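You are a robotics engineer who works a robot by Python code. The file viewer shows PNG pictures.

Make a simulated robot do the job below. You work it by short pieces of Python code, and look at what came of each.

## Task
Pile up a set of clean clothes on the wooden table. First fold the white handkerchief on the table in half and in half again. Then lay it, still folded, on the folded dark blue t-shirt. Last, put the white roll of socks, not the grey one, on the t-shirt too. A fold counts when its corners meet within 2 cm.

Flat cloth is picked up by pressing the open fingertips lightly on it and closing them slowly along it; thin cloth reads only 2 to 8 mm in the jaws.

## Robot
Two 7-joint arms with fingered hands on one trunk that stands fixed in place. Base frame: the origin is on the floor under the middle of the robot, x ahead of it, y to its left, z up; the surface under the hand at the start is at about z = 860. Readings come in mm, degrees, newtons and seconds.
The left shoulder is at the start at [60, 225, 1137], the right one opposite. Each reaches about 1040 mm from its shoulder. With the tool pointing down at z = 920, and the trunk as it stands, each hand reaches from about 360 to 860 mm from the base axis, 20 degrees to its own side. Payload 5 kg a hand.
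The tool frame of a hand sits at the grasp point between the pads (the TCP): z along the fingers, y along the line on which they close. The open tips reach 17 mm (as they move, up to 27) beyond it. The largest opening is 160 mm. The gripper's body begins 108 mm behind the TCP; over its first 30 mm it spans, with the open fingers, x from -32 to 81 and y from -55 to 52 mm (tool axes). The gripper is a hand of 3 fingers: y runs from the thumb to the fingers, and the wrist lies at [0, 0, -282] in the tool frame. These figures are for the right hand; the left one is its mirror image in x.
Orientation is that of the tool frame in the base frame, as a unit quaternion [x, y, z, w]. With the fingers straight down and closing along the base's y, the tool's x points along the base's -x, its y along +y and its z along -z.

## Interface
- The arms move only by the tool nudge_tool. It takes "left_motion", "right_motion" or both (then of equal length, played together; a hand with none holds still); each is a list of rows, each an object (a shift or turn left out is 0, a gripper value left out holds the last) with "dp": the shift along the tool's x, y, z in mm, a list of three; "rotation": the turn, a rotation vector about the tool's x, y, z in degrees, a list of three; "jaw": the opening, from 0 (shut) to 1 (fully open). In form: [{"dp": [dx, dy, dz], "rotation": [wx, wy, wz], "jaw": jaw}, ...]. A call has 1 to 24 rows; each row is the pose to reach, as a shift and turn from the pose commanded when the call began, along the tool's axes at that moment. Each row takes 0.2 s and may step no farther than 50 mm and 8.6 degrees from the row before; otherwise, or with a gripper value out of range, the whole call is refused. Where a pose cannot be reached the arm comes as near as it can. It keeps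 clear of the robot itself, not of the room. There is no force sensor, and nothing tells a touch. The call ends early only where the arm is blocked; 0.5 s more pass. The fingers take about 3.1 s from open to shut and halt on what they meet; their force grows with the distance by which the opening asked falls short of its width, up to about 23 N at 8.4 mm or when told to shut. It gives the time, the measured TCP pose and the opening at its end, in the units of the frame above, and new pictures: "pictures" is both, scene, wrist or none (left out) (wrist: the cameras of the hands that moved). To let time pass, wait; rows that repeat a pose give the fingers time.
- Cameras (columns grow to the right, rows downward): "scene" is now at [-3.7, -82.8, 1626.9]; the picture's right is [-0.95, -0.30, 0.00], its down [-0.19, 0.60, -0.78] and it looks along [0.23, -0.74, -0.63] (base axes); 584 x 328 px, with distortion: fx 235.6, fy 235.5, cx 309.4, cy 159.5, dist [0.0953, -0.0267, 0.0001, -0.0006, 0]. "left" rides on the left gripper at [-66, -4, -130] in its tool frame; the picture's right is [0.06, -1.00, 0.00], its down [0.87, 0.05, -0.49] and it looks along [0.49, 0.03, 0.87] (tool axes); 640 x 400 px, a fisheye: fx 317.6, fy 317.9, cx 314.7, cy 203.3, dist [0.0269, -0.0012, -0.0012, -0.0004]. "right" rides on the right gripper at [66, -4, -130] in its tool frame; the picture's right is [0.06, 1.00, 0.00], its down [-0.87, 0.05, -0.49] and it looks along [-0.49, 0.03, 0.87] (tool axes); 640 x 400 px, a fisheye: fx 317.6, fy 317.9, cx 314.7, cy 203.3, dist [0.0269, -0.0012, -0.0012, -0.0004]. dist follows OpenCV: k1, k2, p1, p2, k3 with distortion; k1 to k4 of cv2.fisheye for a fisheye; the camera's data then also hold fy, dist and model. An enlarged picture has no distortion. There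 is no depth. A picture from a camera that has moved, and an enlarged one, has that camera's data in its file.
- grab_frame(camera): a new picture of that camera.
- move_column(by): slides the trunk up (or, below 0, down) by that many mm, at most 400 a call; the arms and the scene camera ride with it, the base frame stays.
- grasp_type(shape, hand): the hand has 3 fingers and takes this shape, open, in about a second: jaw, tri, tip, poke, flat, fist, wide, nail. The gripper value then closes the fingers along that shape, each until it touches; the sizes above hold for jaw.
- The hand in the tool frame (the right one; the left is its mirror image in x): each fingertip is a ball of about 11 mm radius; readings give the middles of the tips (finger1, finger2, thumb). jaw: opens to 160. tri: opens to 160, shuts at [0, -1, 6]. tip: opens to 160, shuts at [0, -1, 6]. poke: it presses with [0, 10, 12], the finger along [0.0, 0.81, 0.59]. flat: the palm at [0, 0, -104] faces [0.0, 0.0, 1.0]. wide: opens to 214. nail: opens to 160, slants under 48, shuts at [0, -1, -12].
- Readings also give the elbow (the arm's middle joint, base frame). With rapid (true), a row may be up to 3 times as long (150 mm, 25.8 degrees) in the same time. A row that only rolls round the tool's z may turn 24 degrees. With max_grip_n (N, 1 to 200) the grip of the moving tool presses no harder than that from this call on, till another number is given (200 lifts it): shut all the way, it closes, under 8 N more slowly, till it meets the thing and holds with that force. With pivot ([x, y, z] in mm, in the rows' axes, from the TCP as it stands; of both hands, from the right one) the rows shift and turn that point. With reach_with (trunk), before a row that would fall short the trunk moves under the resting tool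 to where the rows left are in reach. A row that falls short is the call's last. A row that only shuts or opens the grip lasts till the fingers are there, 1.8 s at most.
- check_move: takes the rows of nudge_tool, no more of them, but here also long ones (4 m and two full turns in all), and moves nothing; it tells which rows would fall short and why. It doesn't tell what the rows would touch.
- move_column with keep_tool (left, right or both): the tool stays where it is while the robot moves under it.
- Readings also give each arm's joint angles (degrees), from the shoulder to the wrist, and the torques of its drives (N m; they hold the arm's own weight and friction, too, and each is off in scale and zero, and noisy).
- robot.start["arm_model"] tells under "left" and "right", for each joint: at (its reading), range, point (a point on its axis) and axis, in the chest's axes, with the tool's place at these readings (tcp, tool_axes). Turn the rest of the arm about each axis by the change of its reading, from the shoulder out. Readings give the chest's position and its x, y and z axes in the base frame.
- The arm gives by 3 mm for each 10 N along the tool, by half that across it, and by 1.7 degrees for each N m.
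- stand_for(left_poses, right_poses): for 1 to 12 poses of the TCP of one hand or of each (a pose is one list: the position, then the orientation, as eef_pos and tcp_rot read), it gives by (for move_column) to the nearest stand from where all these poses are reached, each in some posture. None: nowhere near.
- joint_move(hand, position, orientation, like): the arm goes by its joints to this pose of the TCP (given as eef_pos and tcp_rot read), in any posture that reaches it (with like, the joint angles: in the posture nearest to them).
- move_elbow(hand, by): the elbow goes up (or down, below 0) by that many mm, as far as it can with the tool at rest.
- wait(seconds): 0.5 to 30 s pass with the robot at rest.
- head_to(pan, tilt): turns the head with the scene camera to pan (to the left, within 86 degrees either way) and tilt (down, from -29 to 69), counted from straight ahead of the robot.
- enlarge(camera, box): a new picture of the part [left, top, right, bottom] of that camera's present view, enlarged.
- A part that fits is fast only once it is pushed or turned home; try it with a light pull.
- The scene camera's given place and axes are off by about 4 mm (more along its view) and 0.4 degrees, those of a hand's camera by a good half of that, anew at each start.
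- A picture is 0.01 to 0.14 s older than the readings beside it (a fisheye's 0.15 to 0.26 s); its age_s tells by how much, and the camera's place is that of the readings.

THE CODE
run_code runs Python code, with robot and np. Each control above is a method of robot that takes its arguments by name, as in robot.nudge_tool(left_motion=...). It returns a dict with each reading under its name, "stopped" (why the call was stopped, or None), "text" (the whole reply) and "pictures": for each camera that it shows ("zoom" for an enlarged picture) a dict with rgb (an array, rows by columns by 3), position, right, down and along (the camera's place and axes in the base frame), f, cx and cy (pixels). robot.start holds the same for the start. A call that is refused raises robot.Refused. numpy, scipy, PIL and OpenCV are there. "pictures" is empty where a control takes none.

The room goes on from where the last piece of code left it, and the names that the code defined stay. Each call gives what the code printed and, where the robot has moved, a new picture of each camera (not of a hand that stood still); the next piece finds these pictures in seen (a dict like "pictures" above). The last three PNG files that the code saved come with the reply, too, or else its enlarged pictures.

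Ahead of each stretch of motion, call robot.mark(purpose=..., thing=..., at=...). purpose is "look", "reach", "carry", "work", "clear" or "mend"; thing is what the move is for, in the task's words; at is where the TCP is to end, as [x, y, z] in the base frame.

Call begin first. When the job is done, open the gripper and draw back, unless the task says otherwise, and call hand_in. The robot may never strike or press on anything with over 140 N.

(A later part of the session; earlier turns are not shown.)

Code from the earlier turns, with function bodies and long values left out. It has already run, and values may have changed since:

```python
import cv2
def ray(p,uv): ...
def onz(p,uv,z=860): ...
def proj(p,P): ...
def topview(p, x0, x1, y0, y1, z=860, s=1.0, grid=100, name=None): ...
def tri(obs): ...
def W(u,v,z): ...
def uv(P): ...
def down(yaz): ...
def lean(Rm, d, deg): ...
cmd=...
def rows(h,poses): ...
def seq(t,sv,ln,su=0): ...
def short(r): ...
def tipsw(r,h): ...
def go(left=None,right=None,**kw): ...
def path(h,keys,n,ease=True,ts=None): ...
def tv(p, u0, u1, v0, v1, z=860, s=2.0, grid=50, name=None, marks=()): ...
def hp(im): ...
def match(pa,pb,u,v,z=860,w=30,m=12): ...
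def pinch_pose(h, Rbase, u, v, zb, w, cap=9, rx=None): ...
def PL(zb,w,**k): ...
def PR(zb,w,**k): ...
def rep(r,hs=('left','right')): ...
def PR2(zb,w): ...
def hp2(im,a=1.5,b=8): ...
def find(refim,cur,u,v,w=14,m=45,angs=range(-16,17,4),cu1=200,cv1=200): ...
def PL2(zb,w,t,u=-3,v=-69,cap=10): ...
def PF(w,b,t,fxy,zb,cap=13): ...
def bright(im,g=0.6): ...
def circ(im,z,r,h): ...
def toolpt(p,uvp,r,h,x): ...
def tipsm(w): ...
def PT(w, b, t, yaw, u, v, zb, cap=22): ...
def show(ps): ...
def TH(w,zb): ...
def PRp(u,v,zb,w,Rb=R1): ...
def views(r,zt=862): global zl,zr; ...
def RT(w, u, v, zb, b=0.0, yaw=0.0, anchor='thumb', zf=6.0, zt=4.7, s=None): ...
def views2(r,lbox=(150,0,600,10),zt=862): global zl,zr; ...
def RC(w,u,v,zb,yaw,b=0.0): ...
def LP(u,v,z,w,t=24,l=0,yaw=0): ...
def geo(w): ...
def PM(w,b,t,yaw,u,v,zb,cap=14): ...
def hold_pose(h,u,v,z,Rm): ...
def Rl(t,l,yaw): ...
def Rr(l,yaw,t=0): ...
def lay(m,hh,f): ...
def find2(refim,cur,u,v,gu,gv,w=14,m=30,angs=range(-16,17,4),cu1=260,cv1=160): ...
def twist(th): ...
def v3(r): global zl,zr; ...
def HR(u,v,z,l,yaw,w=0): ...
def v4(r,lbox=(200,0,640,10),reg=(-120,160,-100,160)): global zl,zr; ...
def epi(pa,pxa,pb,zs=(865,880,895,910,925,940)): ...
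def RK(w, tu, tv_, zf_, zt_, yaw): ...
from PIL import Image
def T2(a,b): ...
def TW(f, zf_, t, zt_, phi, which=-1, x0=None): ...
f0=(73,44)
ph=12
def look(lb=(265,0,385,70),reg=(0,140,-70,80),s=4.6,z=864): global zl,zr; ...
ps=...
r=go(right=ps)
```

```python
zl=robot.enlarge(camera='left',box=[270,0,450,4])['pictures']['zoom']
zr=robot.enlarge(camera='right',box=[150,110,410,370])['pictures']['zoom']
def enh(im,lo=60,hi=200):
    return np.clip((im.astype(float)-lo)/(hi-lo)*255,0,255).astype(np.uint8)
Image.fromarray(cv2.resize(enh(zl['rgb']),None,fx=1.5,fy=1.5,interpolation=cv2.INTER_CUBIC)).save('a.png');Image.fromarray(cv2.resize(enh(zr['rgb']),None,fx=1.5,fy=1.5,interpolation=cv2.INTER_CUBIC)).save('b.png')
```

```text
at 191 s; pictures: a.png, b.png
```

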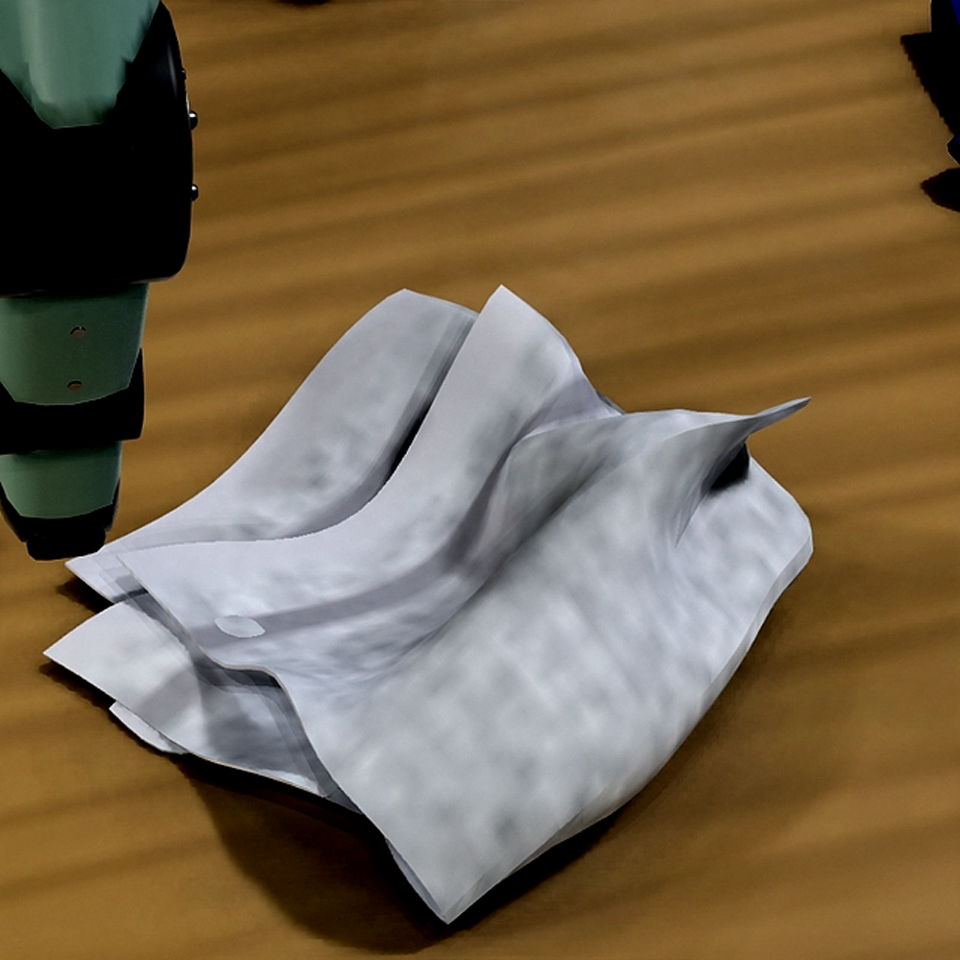

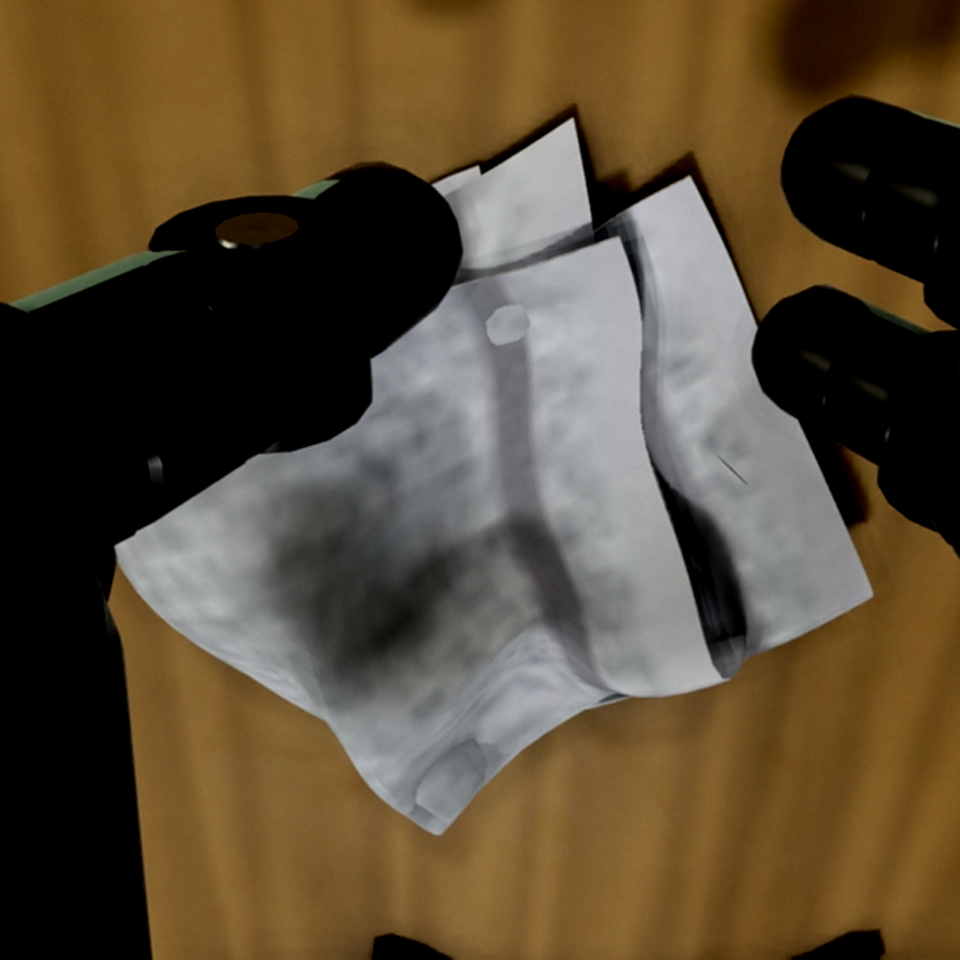

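```python
for nm,a,b in [('Eb',(404,290),(873,596)),('Et',(501,286),(715,672)),('F',(447,922),(116,547)),('K',(812,550),(438,833)),('spike',(810,399),(425,810)),('B',(66,563),(690,177)),('D',(116,557),(619,237)),('A',(44,654),(572,118)),('C',(109,706),(478,166)),('patch',(240,626),(508,325)),('ridge',(515,447),(520,520))]:
    print(nm,T2(np.array(a)/1.5,np.array(b)/1.5))
```

```text
Eb ([3.2, 93.6], np.float64(877.2), [0.9, 0.9])
Et ([-5.8, 55.5], np.float64(894.9), [0.1, 0.1])
F ([27.4, -76.8], np.float64(875.6), [16.9, 16.9])
K ([-63.8, -7.2], np.float64(879.1), [9.4, 9.4])
spike ([-47.3, -6.5], np.float64(899.6), [1.6, 1.6])
B ([95.5, 42.0], np.float64(865.1), [0.3, 0.3])
D ([85.3, 28.3], np.float64(873.8), [0.0, 0.0])
A ([105.2, 17.9], np.float64(863.1), [0.3, 0.3])
C ([94.0, -0.4], np.float64(862.1), [0.3, 0.3])
patch ([62.7, 6.9], np.float64(868.7), [0.1, 0.1])
ridge ([11.5, 12.2], np.float64(884.0), [10.5, 10.5])
at 191 s; pictures: none, as the robot has not moved
```

```python
print(robot.start['text'][:1500])
```

```text
clock: 0.0
left_eef_pos: [532.3, -35.7, 1141.1]
left_tcp_rot: [0.001, 1.0, 0.001, 0.0]
left_grip_width: 160.0
left_shape: jaw
left_fingertips: [[-15.0, 90.9, 6.8], [15.3, 91.9, 6.0], [-0.1, -91.9, 5.5]]
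left_joint angles: [-38.3, 33.4, -3.3, 85.1, -40.8, 87.9, 105.4]
left_joint torques: [-5.03, -18.8, 1.74, -12.48, -0.2, -0.14, -0.19]
left_elbow: [262.0, 185.9, 1484.6]
right_eef_pos: [479.0, -534.8, 1137.8]
right_tcp_rot: [0.0, 1.0, 0.0, 0.0]
right_grip_width: 159.9
right_shape: jaw
right_fingertips: [[14.8, 89.3, 7.1], [-14.9, 90.1, 6.8], [0.4, -91.3, 5.2]]
right_joint angles: [28.6, 10.0, 4.3, 88.9, -45.3, 87.4, -135.5]
right_joint torques: [-6.56, -12.92, 6.03, -9.02, -0.27, 0.34, 0.15]
right_elbow: [156.2, -402.2, 1485.8]
trunk travel left (down, up): [-525.0, 65.0]
chest position: [0.6, 0.1, 1137.0]
chest axes: [[1.0, 0.0, -0.0001], [0.0, 1.0, 0.0001], [0.0001, -0.0001, 1.0]]
head pan, tilt: [-72.4, 39.0]
at 191 s; pictures: none, as the robot has not moved
```

```python
fs=np.array([81,67.]);ts_=np.array([96,-21.])
fe=np.array([68.5,35]);te=np.array([82,0.5])
for f,t,p_ in [(fs,ts_,29),(fe,te,27),(fe,te,17)]:
    p=TW(f,860.5,t,860.5,p_,which=1);print(TW.info)
    print(robot.check_move(right_motion=rows('right',[p]))['text'][:200])
zr=robot.enlarge(camera='right',box=[140,20,500,330])['pictures']['zoom']
tv(zr,20,140,-50,90,z=863,s=4.6,grid=10,name='c.png',marks=[fs,ts_,fe,te]);
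```

```text
(array([  66.1, -107.5,   -5.3]), array([56.4, 57.8]), np.float64(875.0))
every row is in reach
right fingertips at the last pose, as now bent (base frame): [[600.0, -582.0, 871.0], [575.0, -593.0, 884.0], [557.0, -523.0, 872.0]]
(array([  21.6, -130.7,  -13.4]), array([50.3, 15.2]), np.float64(873.7))
every row is in reach
right fingertips at the last pose, as now bent (base frame): [[573.0, -593.0, 875.0], [545.0, -592.0, 887.0], [557.0, -523.0, 866.0]]
(array([  21.6, -132.7,   -9.8]), array([48.4, 14.4]), np.float64(869.1))
every row is in reach
right fingertips at the last pose, as now bent (base frame): [[572.0, -593.0, 873.0], [543.0, -592.0, 881.0], [558.0, -523.0, 867.0]]
at 191 s; pictures: scene, c.png
```

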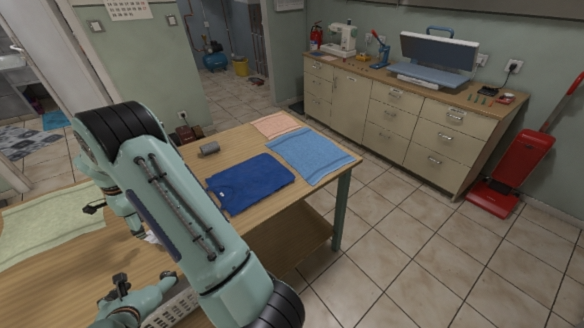

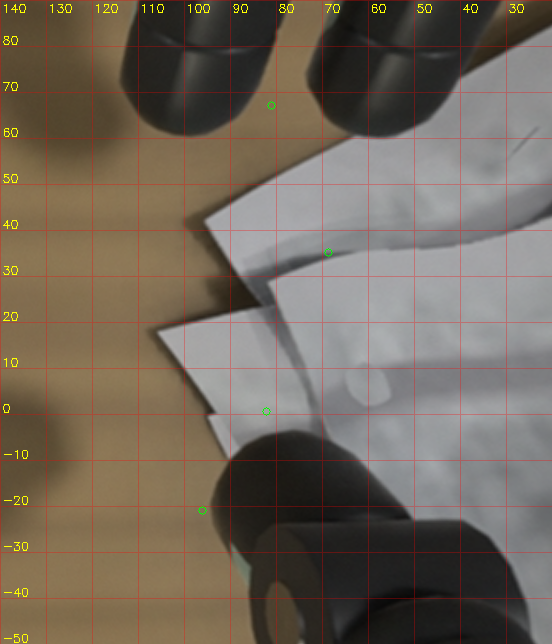

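```python
pu=TW(fs,878,ts_,878,29,which=1);pd=TW(fs,860.8,ts_,860.8,29,which=1)
robot.mark(purpose='mend',thing='loose corners of the white handkerchief',at=list(map(float,pd[0])))
ps=path('right',[pu,pd],10,ts=[0,0.7,1])
r=go(right=ps)
rep(r,['right']);look(lb=(255,0,405,10),reg=(10,140,-50,90),s=4.6)
```

```text
right max step 6.0 7.3
right err [0.7 0.6 3.3] [0.1 0.2 0.1] width 64.8
right tipbottom [863.3 877.1 863.8] uv [[82.2, 65.8], [56.4, 56.3], [95.7, -21.0]] tool [[15.3, 43.0, 6.0], [-15.4, 42.9, 7.2], [-0.1, -43.5, 5.2]] tq [-11.07, -16.28, -0.45, -6.63, -0.24, 0.11, 0.24]
at 193 s; pictures: scene, right, a.png, b.png, c.png
```

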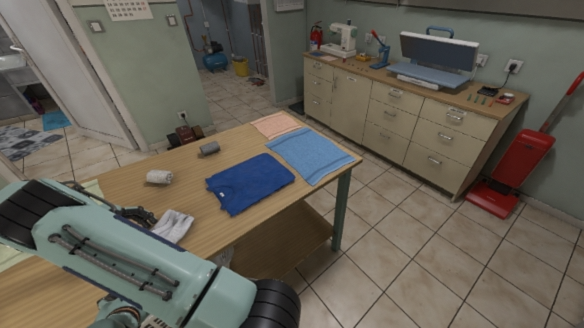

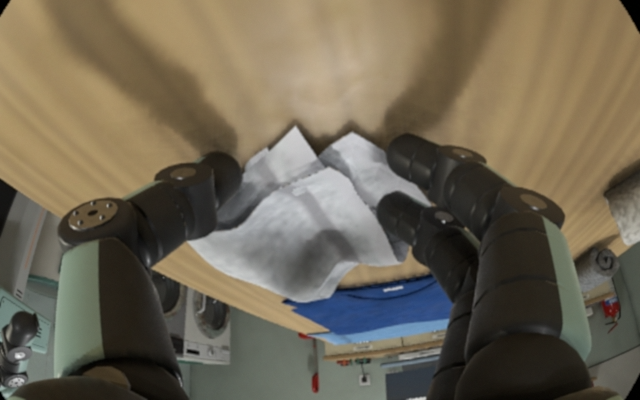

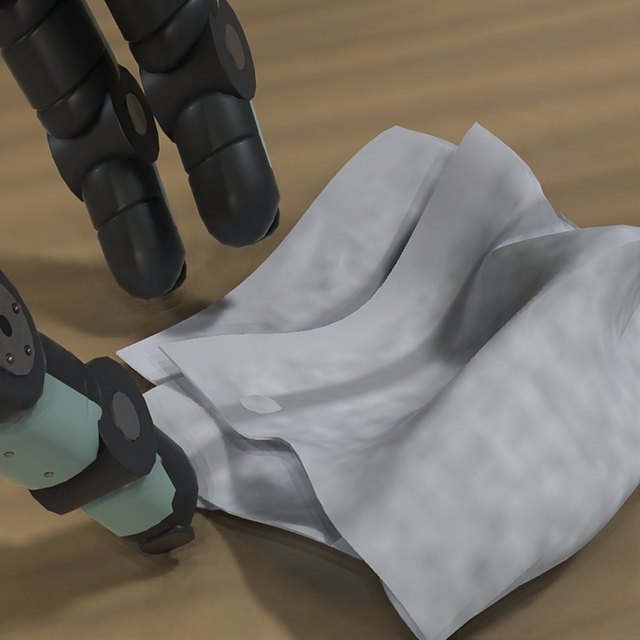

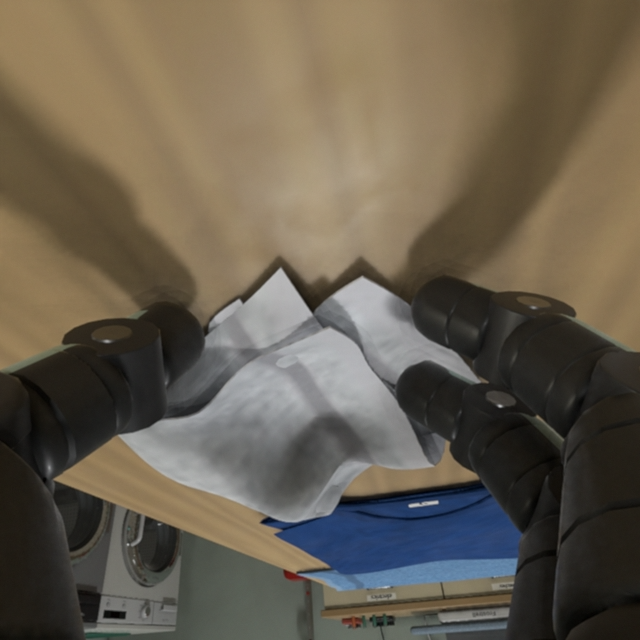

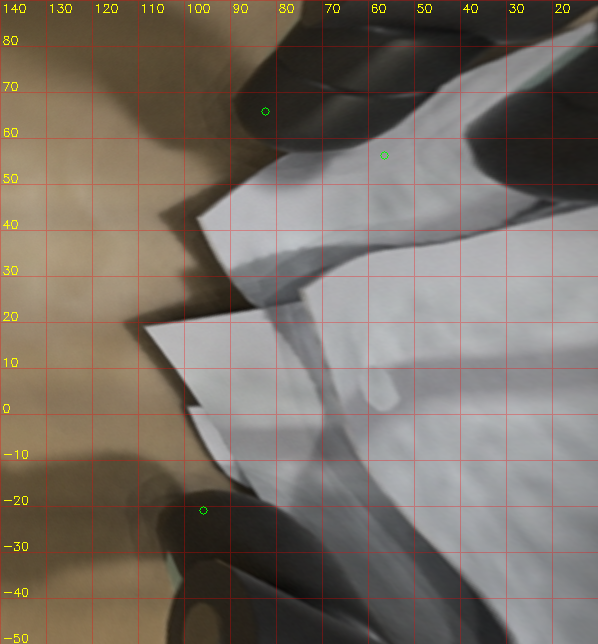

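```python
fs=np.array([83,64.]);fe=np.array([71,34.])
def J(k,phi,zf=860,zt=860):
    return TW(fs+(fe-fs)*k,zf,ts_+(te-ts_)*k,zt,phi,which=1)
ps=[J(0.04,23,861,861),J(0.10,18,860.3,860.3),J(0.19,17),J(0.28,17),J(0.37,17),J(0.46,17)]
print([round(p[2]*160,1) for p in ps])
r=go(right=ps)
rep(r,['right']);look(lb=(255,0,405,10),reg=(10,140,-50,90),s=4.6)
```

```text
[np.float64(60.7), np.float64(57.5), np.float64(53.0), np.float64(48.6), np.float64(44.2), np.float64(39.8)]
right err [ 1.7 -0.1  4.3] [ 0.1 -0.2  0.2] width 39.0
right tipbottom [862.3 872.6 864.3] uv [[78.0, 50.6], [52.4, 38.6], [90.2, -10.1]] tool [[15.0, 29.9, 7.5], [-15.1, 30.1, 5.8], [0.3, -30.2, 4.2]] tq [-9.39, -14.27, 0.32, -4.52, -0.34, 0.6, 0.11]
at 195 s; pictures: scene, right, a.png, b.png, c.png
```

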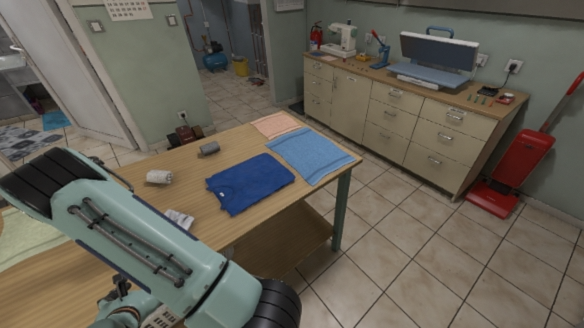

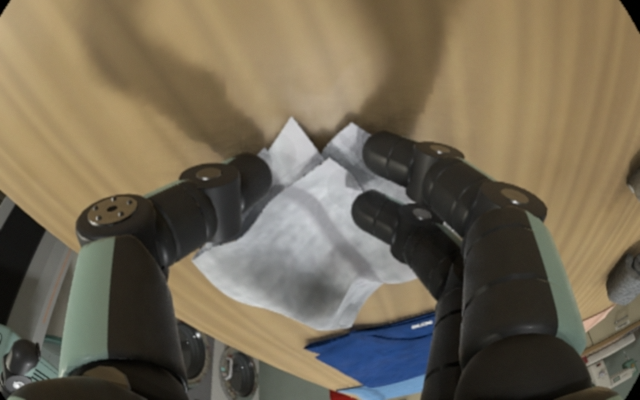

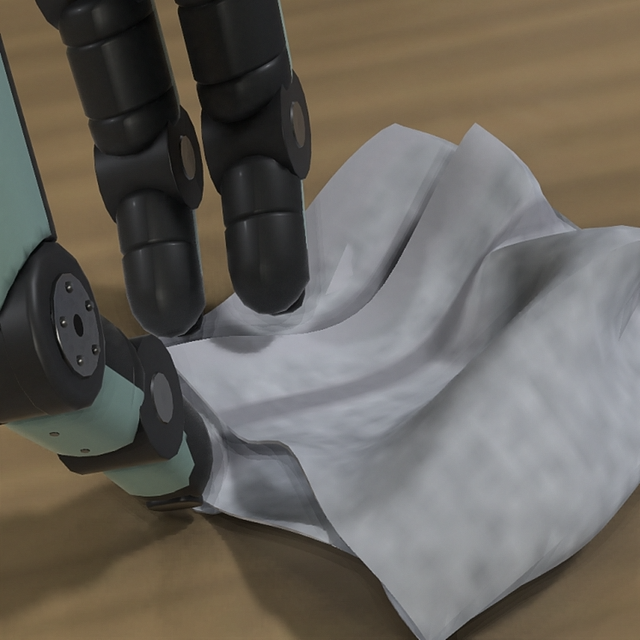

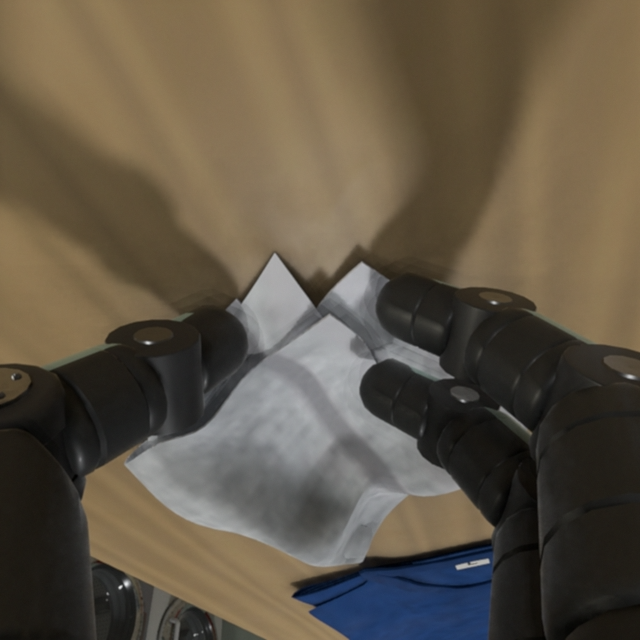

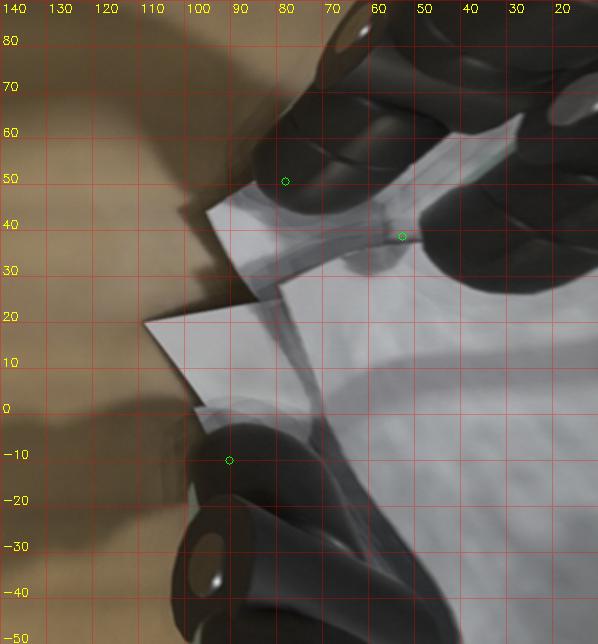

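```python
ps=[J(0.55,16,860.5,861.5),J(0.64,16,860.5,862),J(0.73,16,860.5,862),J(0.82,16,860.5,862)]
print([round(p[2]*160,1) for p in ps])
r=go(right=ps)
rep(r,['right']);look(lb=(255,0,405,10),reg=(10,140,-50,90),s=4.6)
```

```text
[np.float64(36.5), np.float64(33.2), np.float64(29.8), np.float64(26.6)]
right err [ 1.5 -0.3  2.7] [-0.3 -0.2 -0.1] width 20.2
right tipbottom [862.9 871.  865.2] uv [[75.7, 37.2], [51.7, 21.2], [83.0, -0.5]] tool [[15.0, 17.1, 4.6], [-15.0, 17.5, 4.7], [-0.4, -18.1, 3.0]] tq [-9.85, -15.49, -0.83, -5.16, -0.63, 0.47, 0.22]
at 196 s; pictures: scene, right, a.png, b.png, c.png
```

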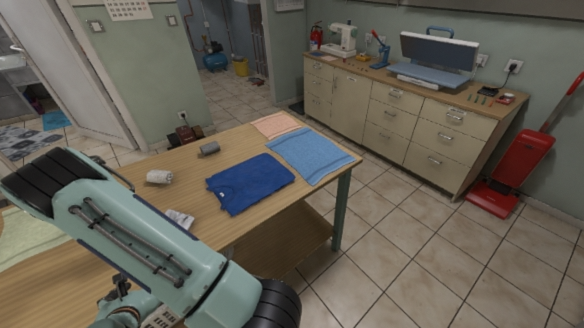

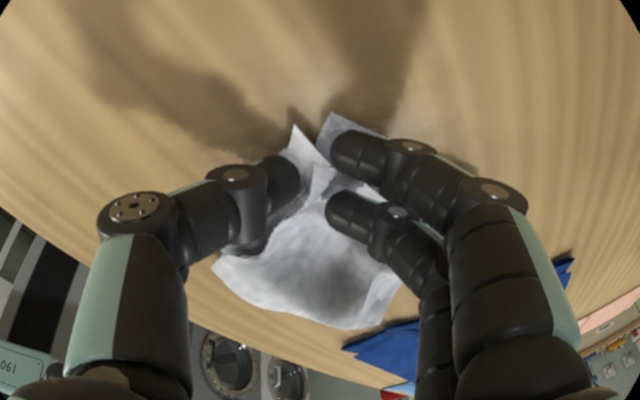

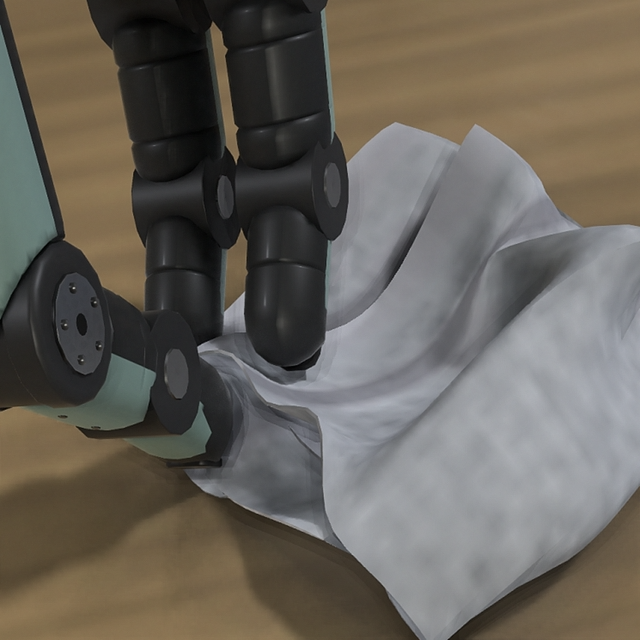

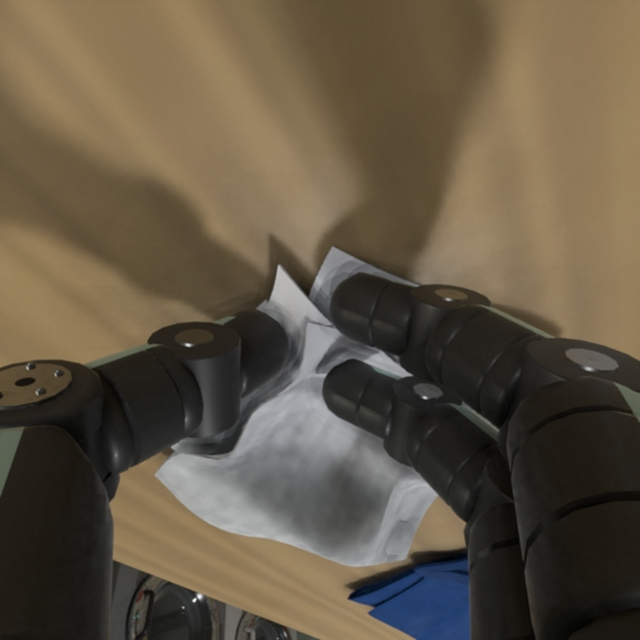

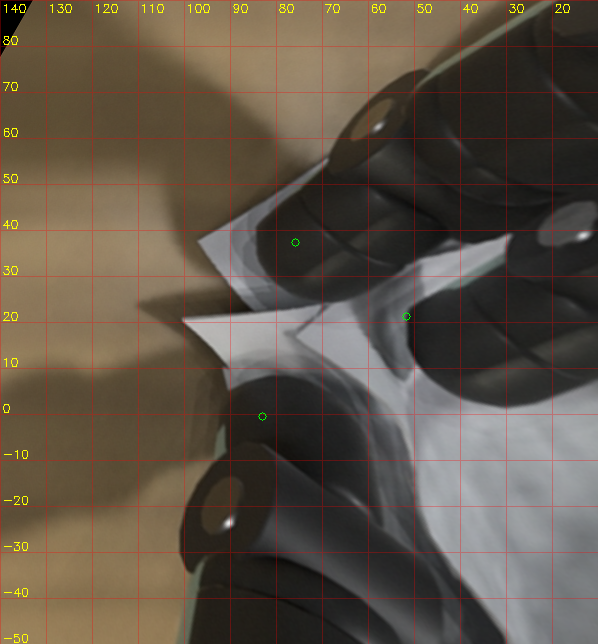

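```python
robot.mark(purpose='mend',thing='loose corners of the white handkerchief',at=list(map(float,TW((84,52),895,(98,-14),895,8)[0])))
k1=J(0.82,16,872,873)
k2=TW((84,52),895,(98,-14),895,8)
ps=path('right',[k1,k2],10,ts=[0,0.25,1])
r=go(right=ps)
rep(r,['right']);look(lb=(255,0,425,10),reg=(-20,140,-70,100),s=4)
```

```text
right max step 6.0 7.5
right err [1.4 0.1 0.5] [-0.1 -0.  -0.2] width 44.3
right tipbottom [898.  894.5 895.1] uv [[114.6, 52.4], [84.4, 52.6], [98.6, -14.1]] tool [[15.1, 33.2, 7.4], [-15.3, 32.8, 6.7], [0.2, -33.5, 4.7]] tq [-9.46, -15.99, 3.88, -8.45, -0.01, 0.2, 0.12]
at 199 s; pictures: scene, right, a.png, b.png, c.png
```

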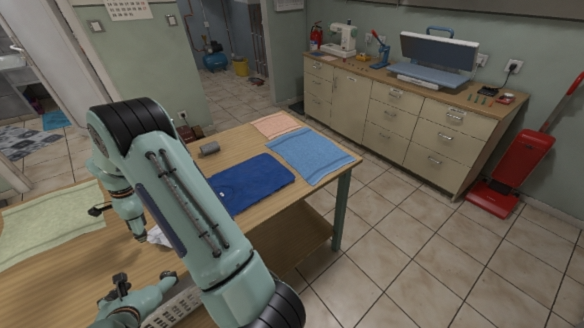

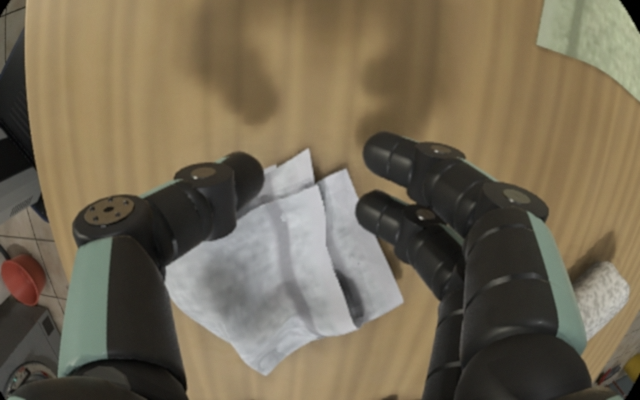

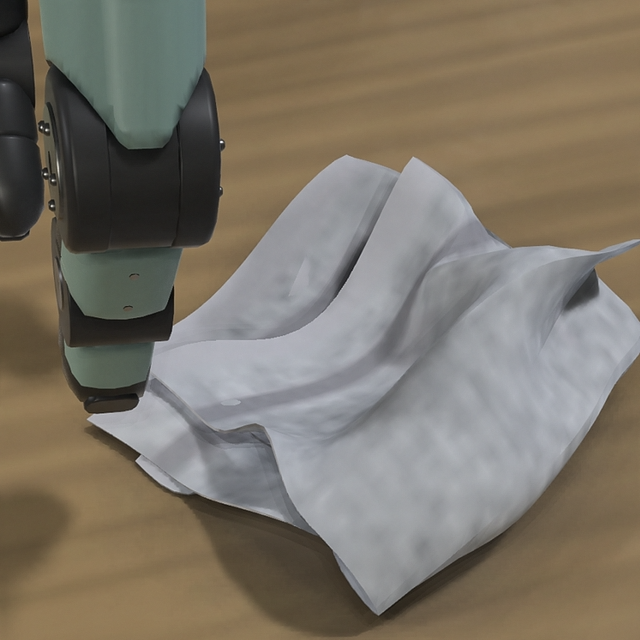

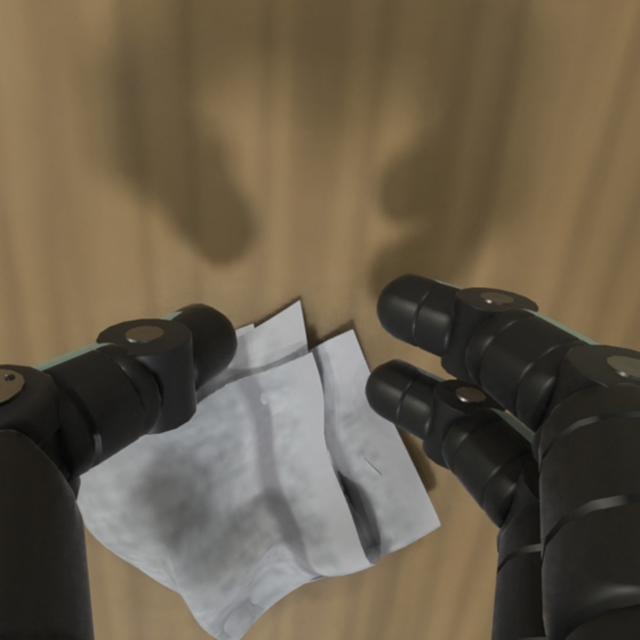

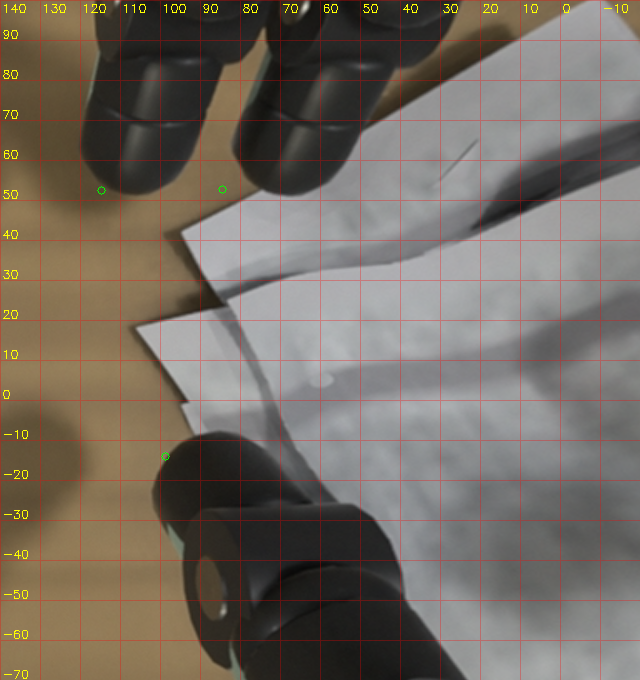

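```python
f0=np.array([74,47.]);t0=np.array([87,-6.]);f1_=np.array([92,27.])
ph=11
pu=TW(f0,877,t0,879,ph);pd=TW(f0,860,t0,862,ph)
robot.mark(purpose='mend',thing='loose corners of the white handkerchief',at=list(map(float,TW(f1_,860,t0,862,ph)[0])))
ps=path('right',[pu,pd],7,ts=[0,0.55,1])
pull=[TW(f0+(f1_-f0)*k,860,t0,862,ph) for k in np.linspace(0,1,8)[1:]]
print([round(p[2]*160,1) for p in pull],TW.info)
r=go(right=ps+pull)
rep(r,['right']);look(lb=(255,0,425,10),reg=(-20,140,-70,100),s=4)
```

```text
right max step 6.6 1.1
[np.float64(31.4), np.float64(29.0), np.float64(26.7), np.float64(24.6), np.float64(22.6), np.float64(20.6), np.float64(18.5)] (array([ 18.5, -55.1,  -5.2]), array([115.9,   9.7]), np.float64(865.7))
right err [ 1.2 -0.4  2.4] [-0.1 -0.3  0. ] width 15.7
right tipbottom [867.  861.3 864.4] uv [[118.7, 12.7], [92.9, 28.2], [86.1, -5.1]] tool [[15.6, 18.0, 5.9], [-14.9, 15.4, 5.6], [-0.5, -15.3, 2.2]] tq [-8.14, -14.96, 5.34, -5.46, -0.01, 0.44, 0.05]
at 202 s; pictures: scene, right, a.png, b.png, c.png
```

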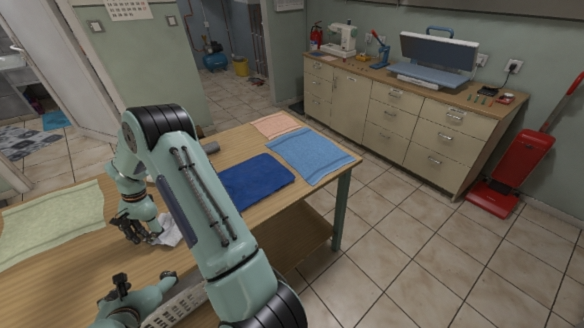

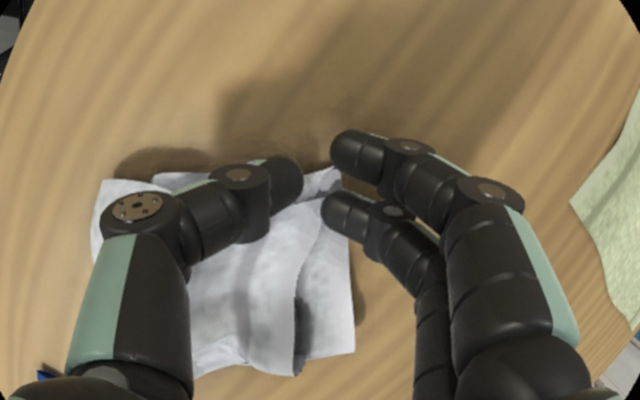

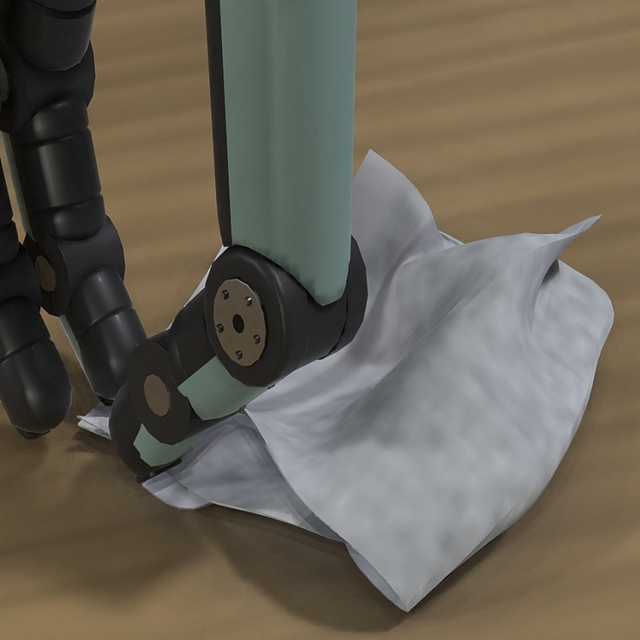

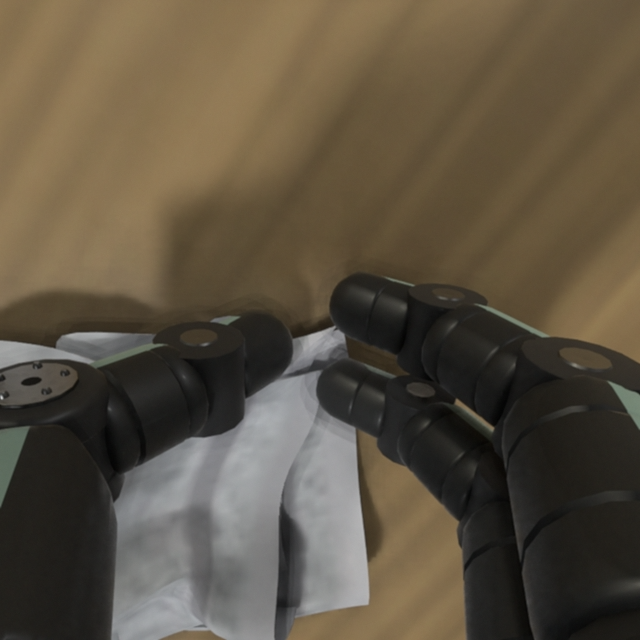

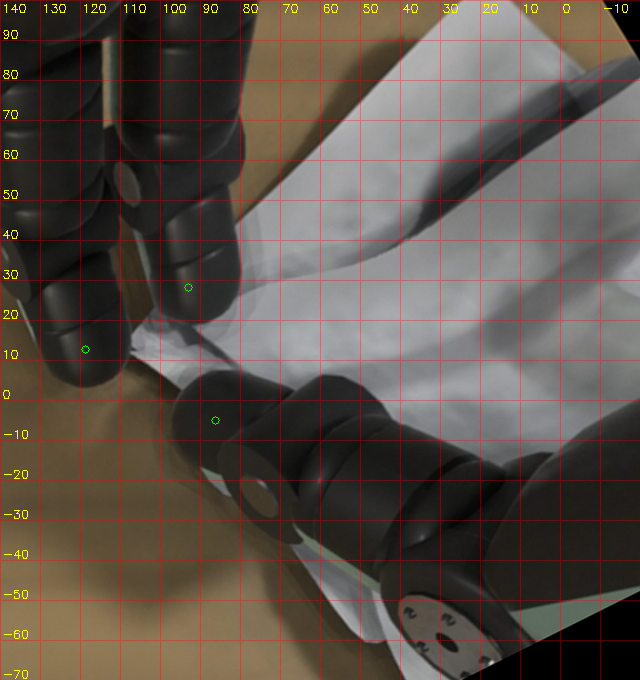

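```python
d=np.array([42,-22.])
fa=np.array([86,28.]);ta=np.array([88,-3.])
ps=[TW(f1_+(fa-f1_)*min(1,2*k)+d*k,860,t0+(ta-t0)*min(1,2*k)+d*k,862,ph) for k in np.linspace(0,1,9)[1:]]
w0=cmd['right'][2]
print([round(p[2]*160,1) for p in ps],TW.info)
ps=[(p[0],p[1],w0) for p in ps]
r=go(right=ps)
rep(r,['right']);look(lb=(215,0,405,10),reg=(10,170,-90,80),s=4)
```

```text
[np.float64(17.5), np.float64(16.6), np.float64(15.8), np.float64(15.1), np.float64(15.1), np.float64(15.1), np.float64(15.1), np.float64(15.1)] (array([ 15.1, -65.3,  -5.9]), array([154.5,  -6.8]), np.float64(865.7))
right err [ 1.3 -1.   3.3] [-0.2  0.   0.2] width 15.4
right tipbottom [867.9 861.5 864.5] uv [[157.2, -1.8], [130.0, 11.0], [128.5, -25.4]] tool [[15.6, 18.0, 5.9], [-15.1, 17.5, 6.5], [-0.2, -15.6, 2.8]] tq [-9.22, -14.04, 5.44, -4.77, 0.05, 0.27, 0.13]
at 204 s; pictures: scene, right, a.png, b.png, c.png
```

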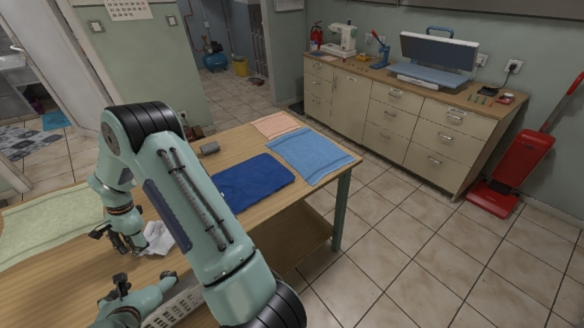

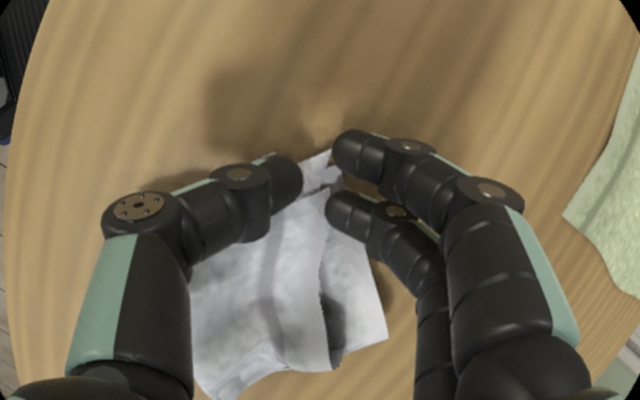

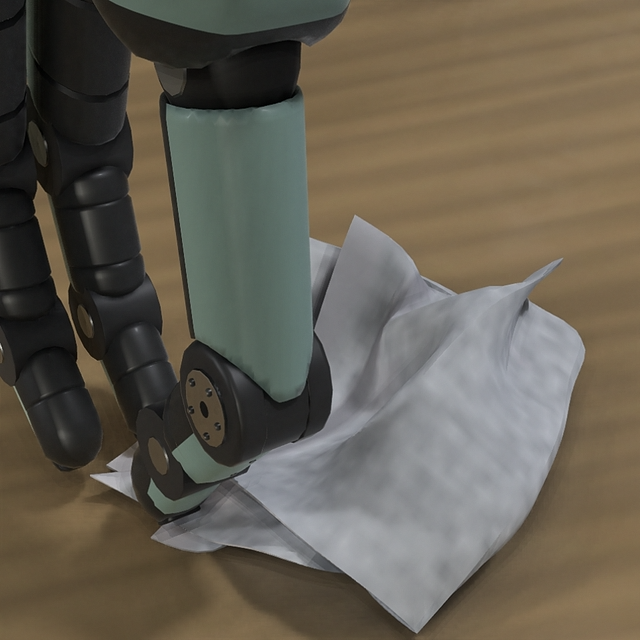

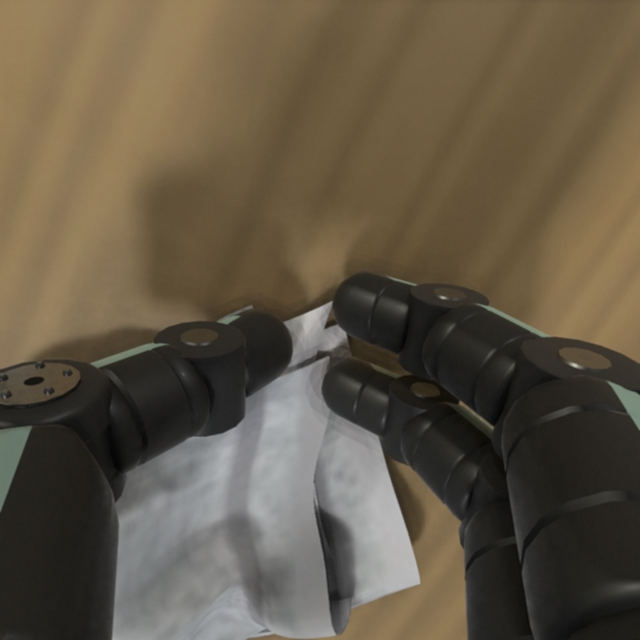

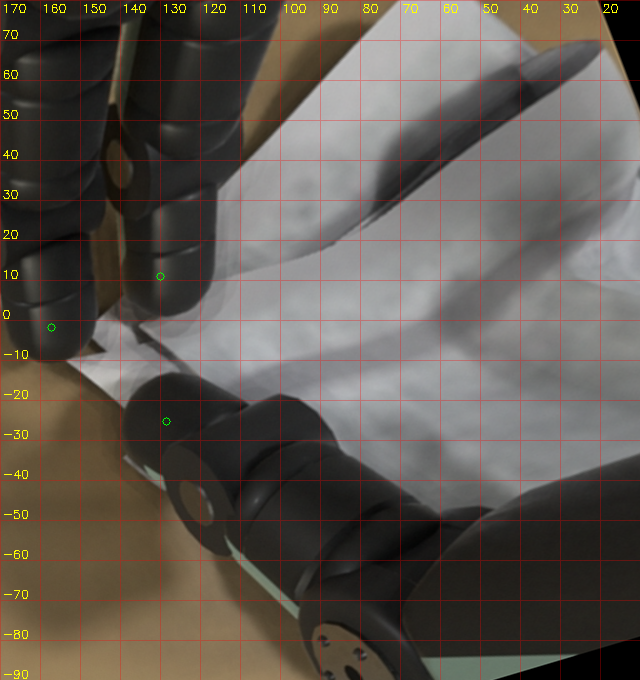

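```python
fb=fa+d;tb=ta+d
w0=cmd['right'][2]
k1=TW(fb,872,tb,874,ph);k1=(k1[0],k1[1],w0)
k2=TW((135,30),897,(138,-52),897,6)
ps=path('right',[k1,k2],8,ts=[0,0.3,1])
r=go(right=ps)
rep(r,['right']);look(lb=(215,0,405,10),reg=(10,170,-90,80),s=4)
```

```text
right max step 6.2 4.1
right err [-0.5 -0.3  1.4] [ 0.  -0.2  0.2] width 56.0
right tipbottom [901.4 898.3 897.5] uv [[162.9, 23.0], [133.4, 27.7], [136.8, -51.8]] tool [[14.5, 38.2, 5.7], [-15.5, 38.3, 5.6], [0.1, -39.7, 5.2]] tq [-9.5, -16.4, 3.64, -7.94, -0.23, 0.14, 0.07]
at 206 s; pictures: scene, right, a.png, b.png, c.png
```

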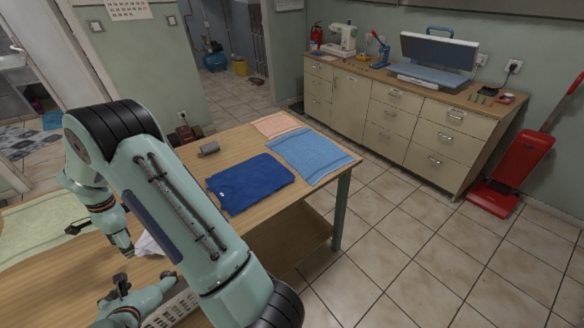

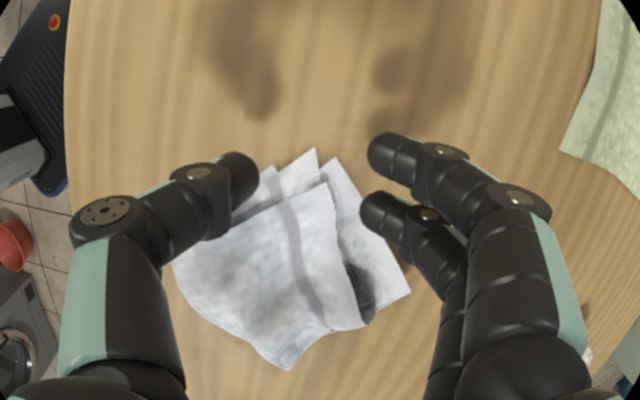

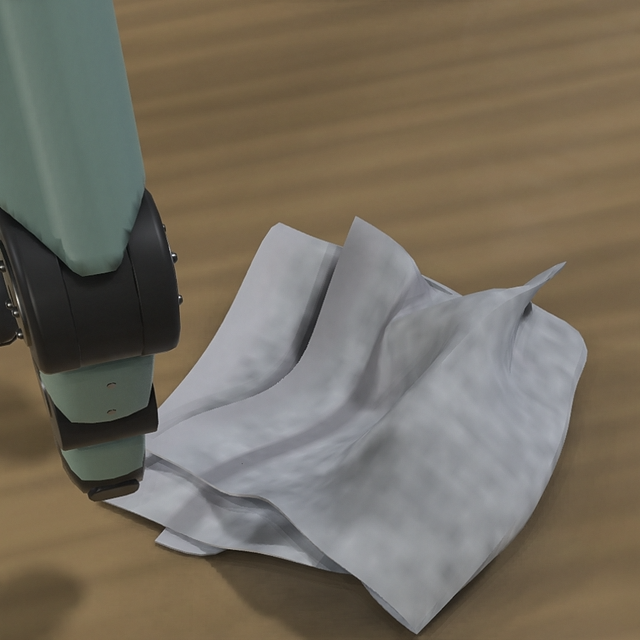

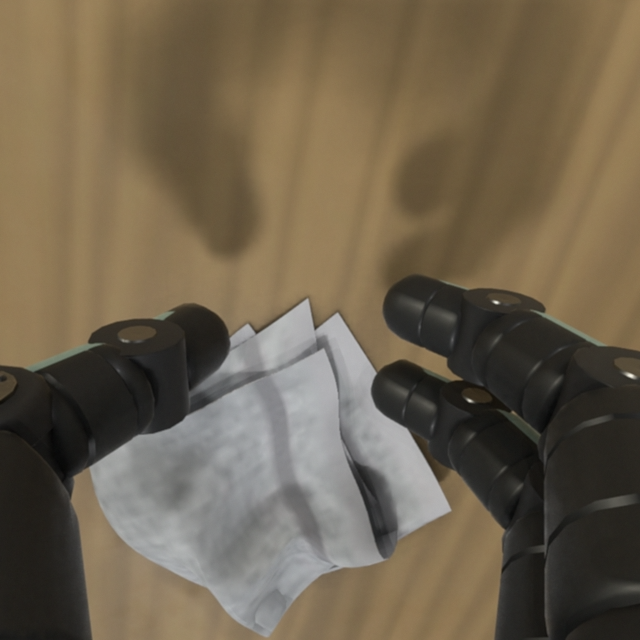

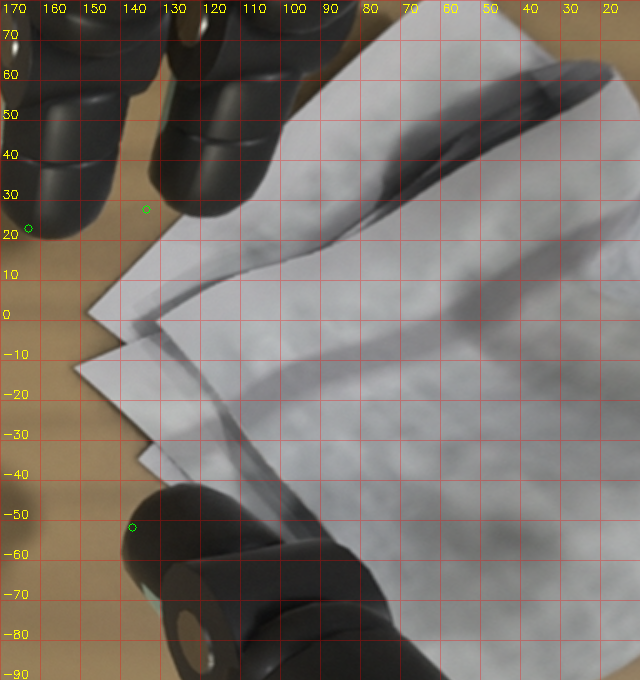

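```python
zl=robot.enlarge(camera='left',box=[320,0,410,4])['pictures']['zoom']
zr=robot.enlarge(camera='right',box=[220,240,380,400])['pictures']['zoom']
Image.fromarray(cv2.resize(enh(zl['rgb']),None,fx=1.5,fy=1.5,interpolation=cv2.INTER_CUBIC)).save('a.png');Image.fromarray(cv2.resize(enh(zr['rgb']),None,fx=1.5,fy=1.5,interpolation=cv2.INTER_CUBIC)).save('b.png')
zs=robot.enlarge(camera='scene',box=[115,205,195,275])['pictures']['zoom']
Image.fromarray(enh(zs['rgb'])).save('c.png')
```

```text
at 206 s; pictures: a.png, b.png, c.png
```

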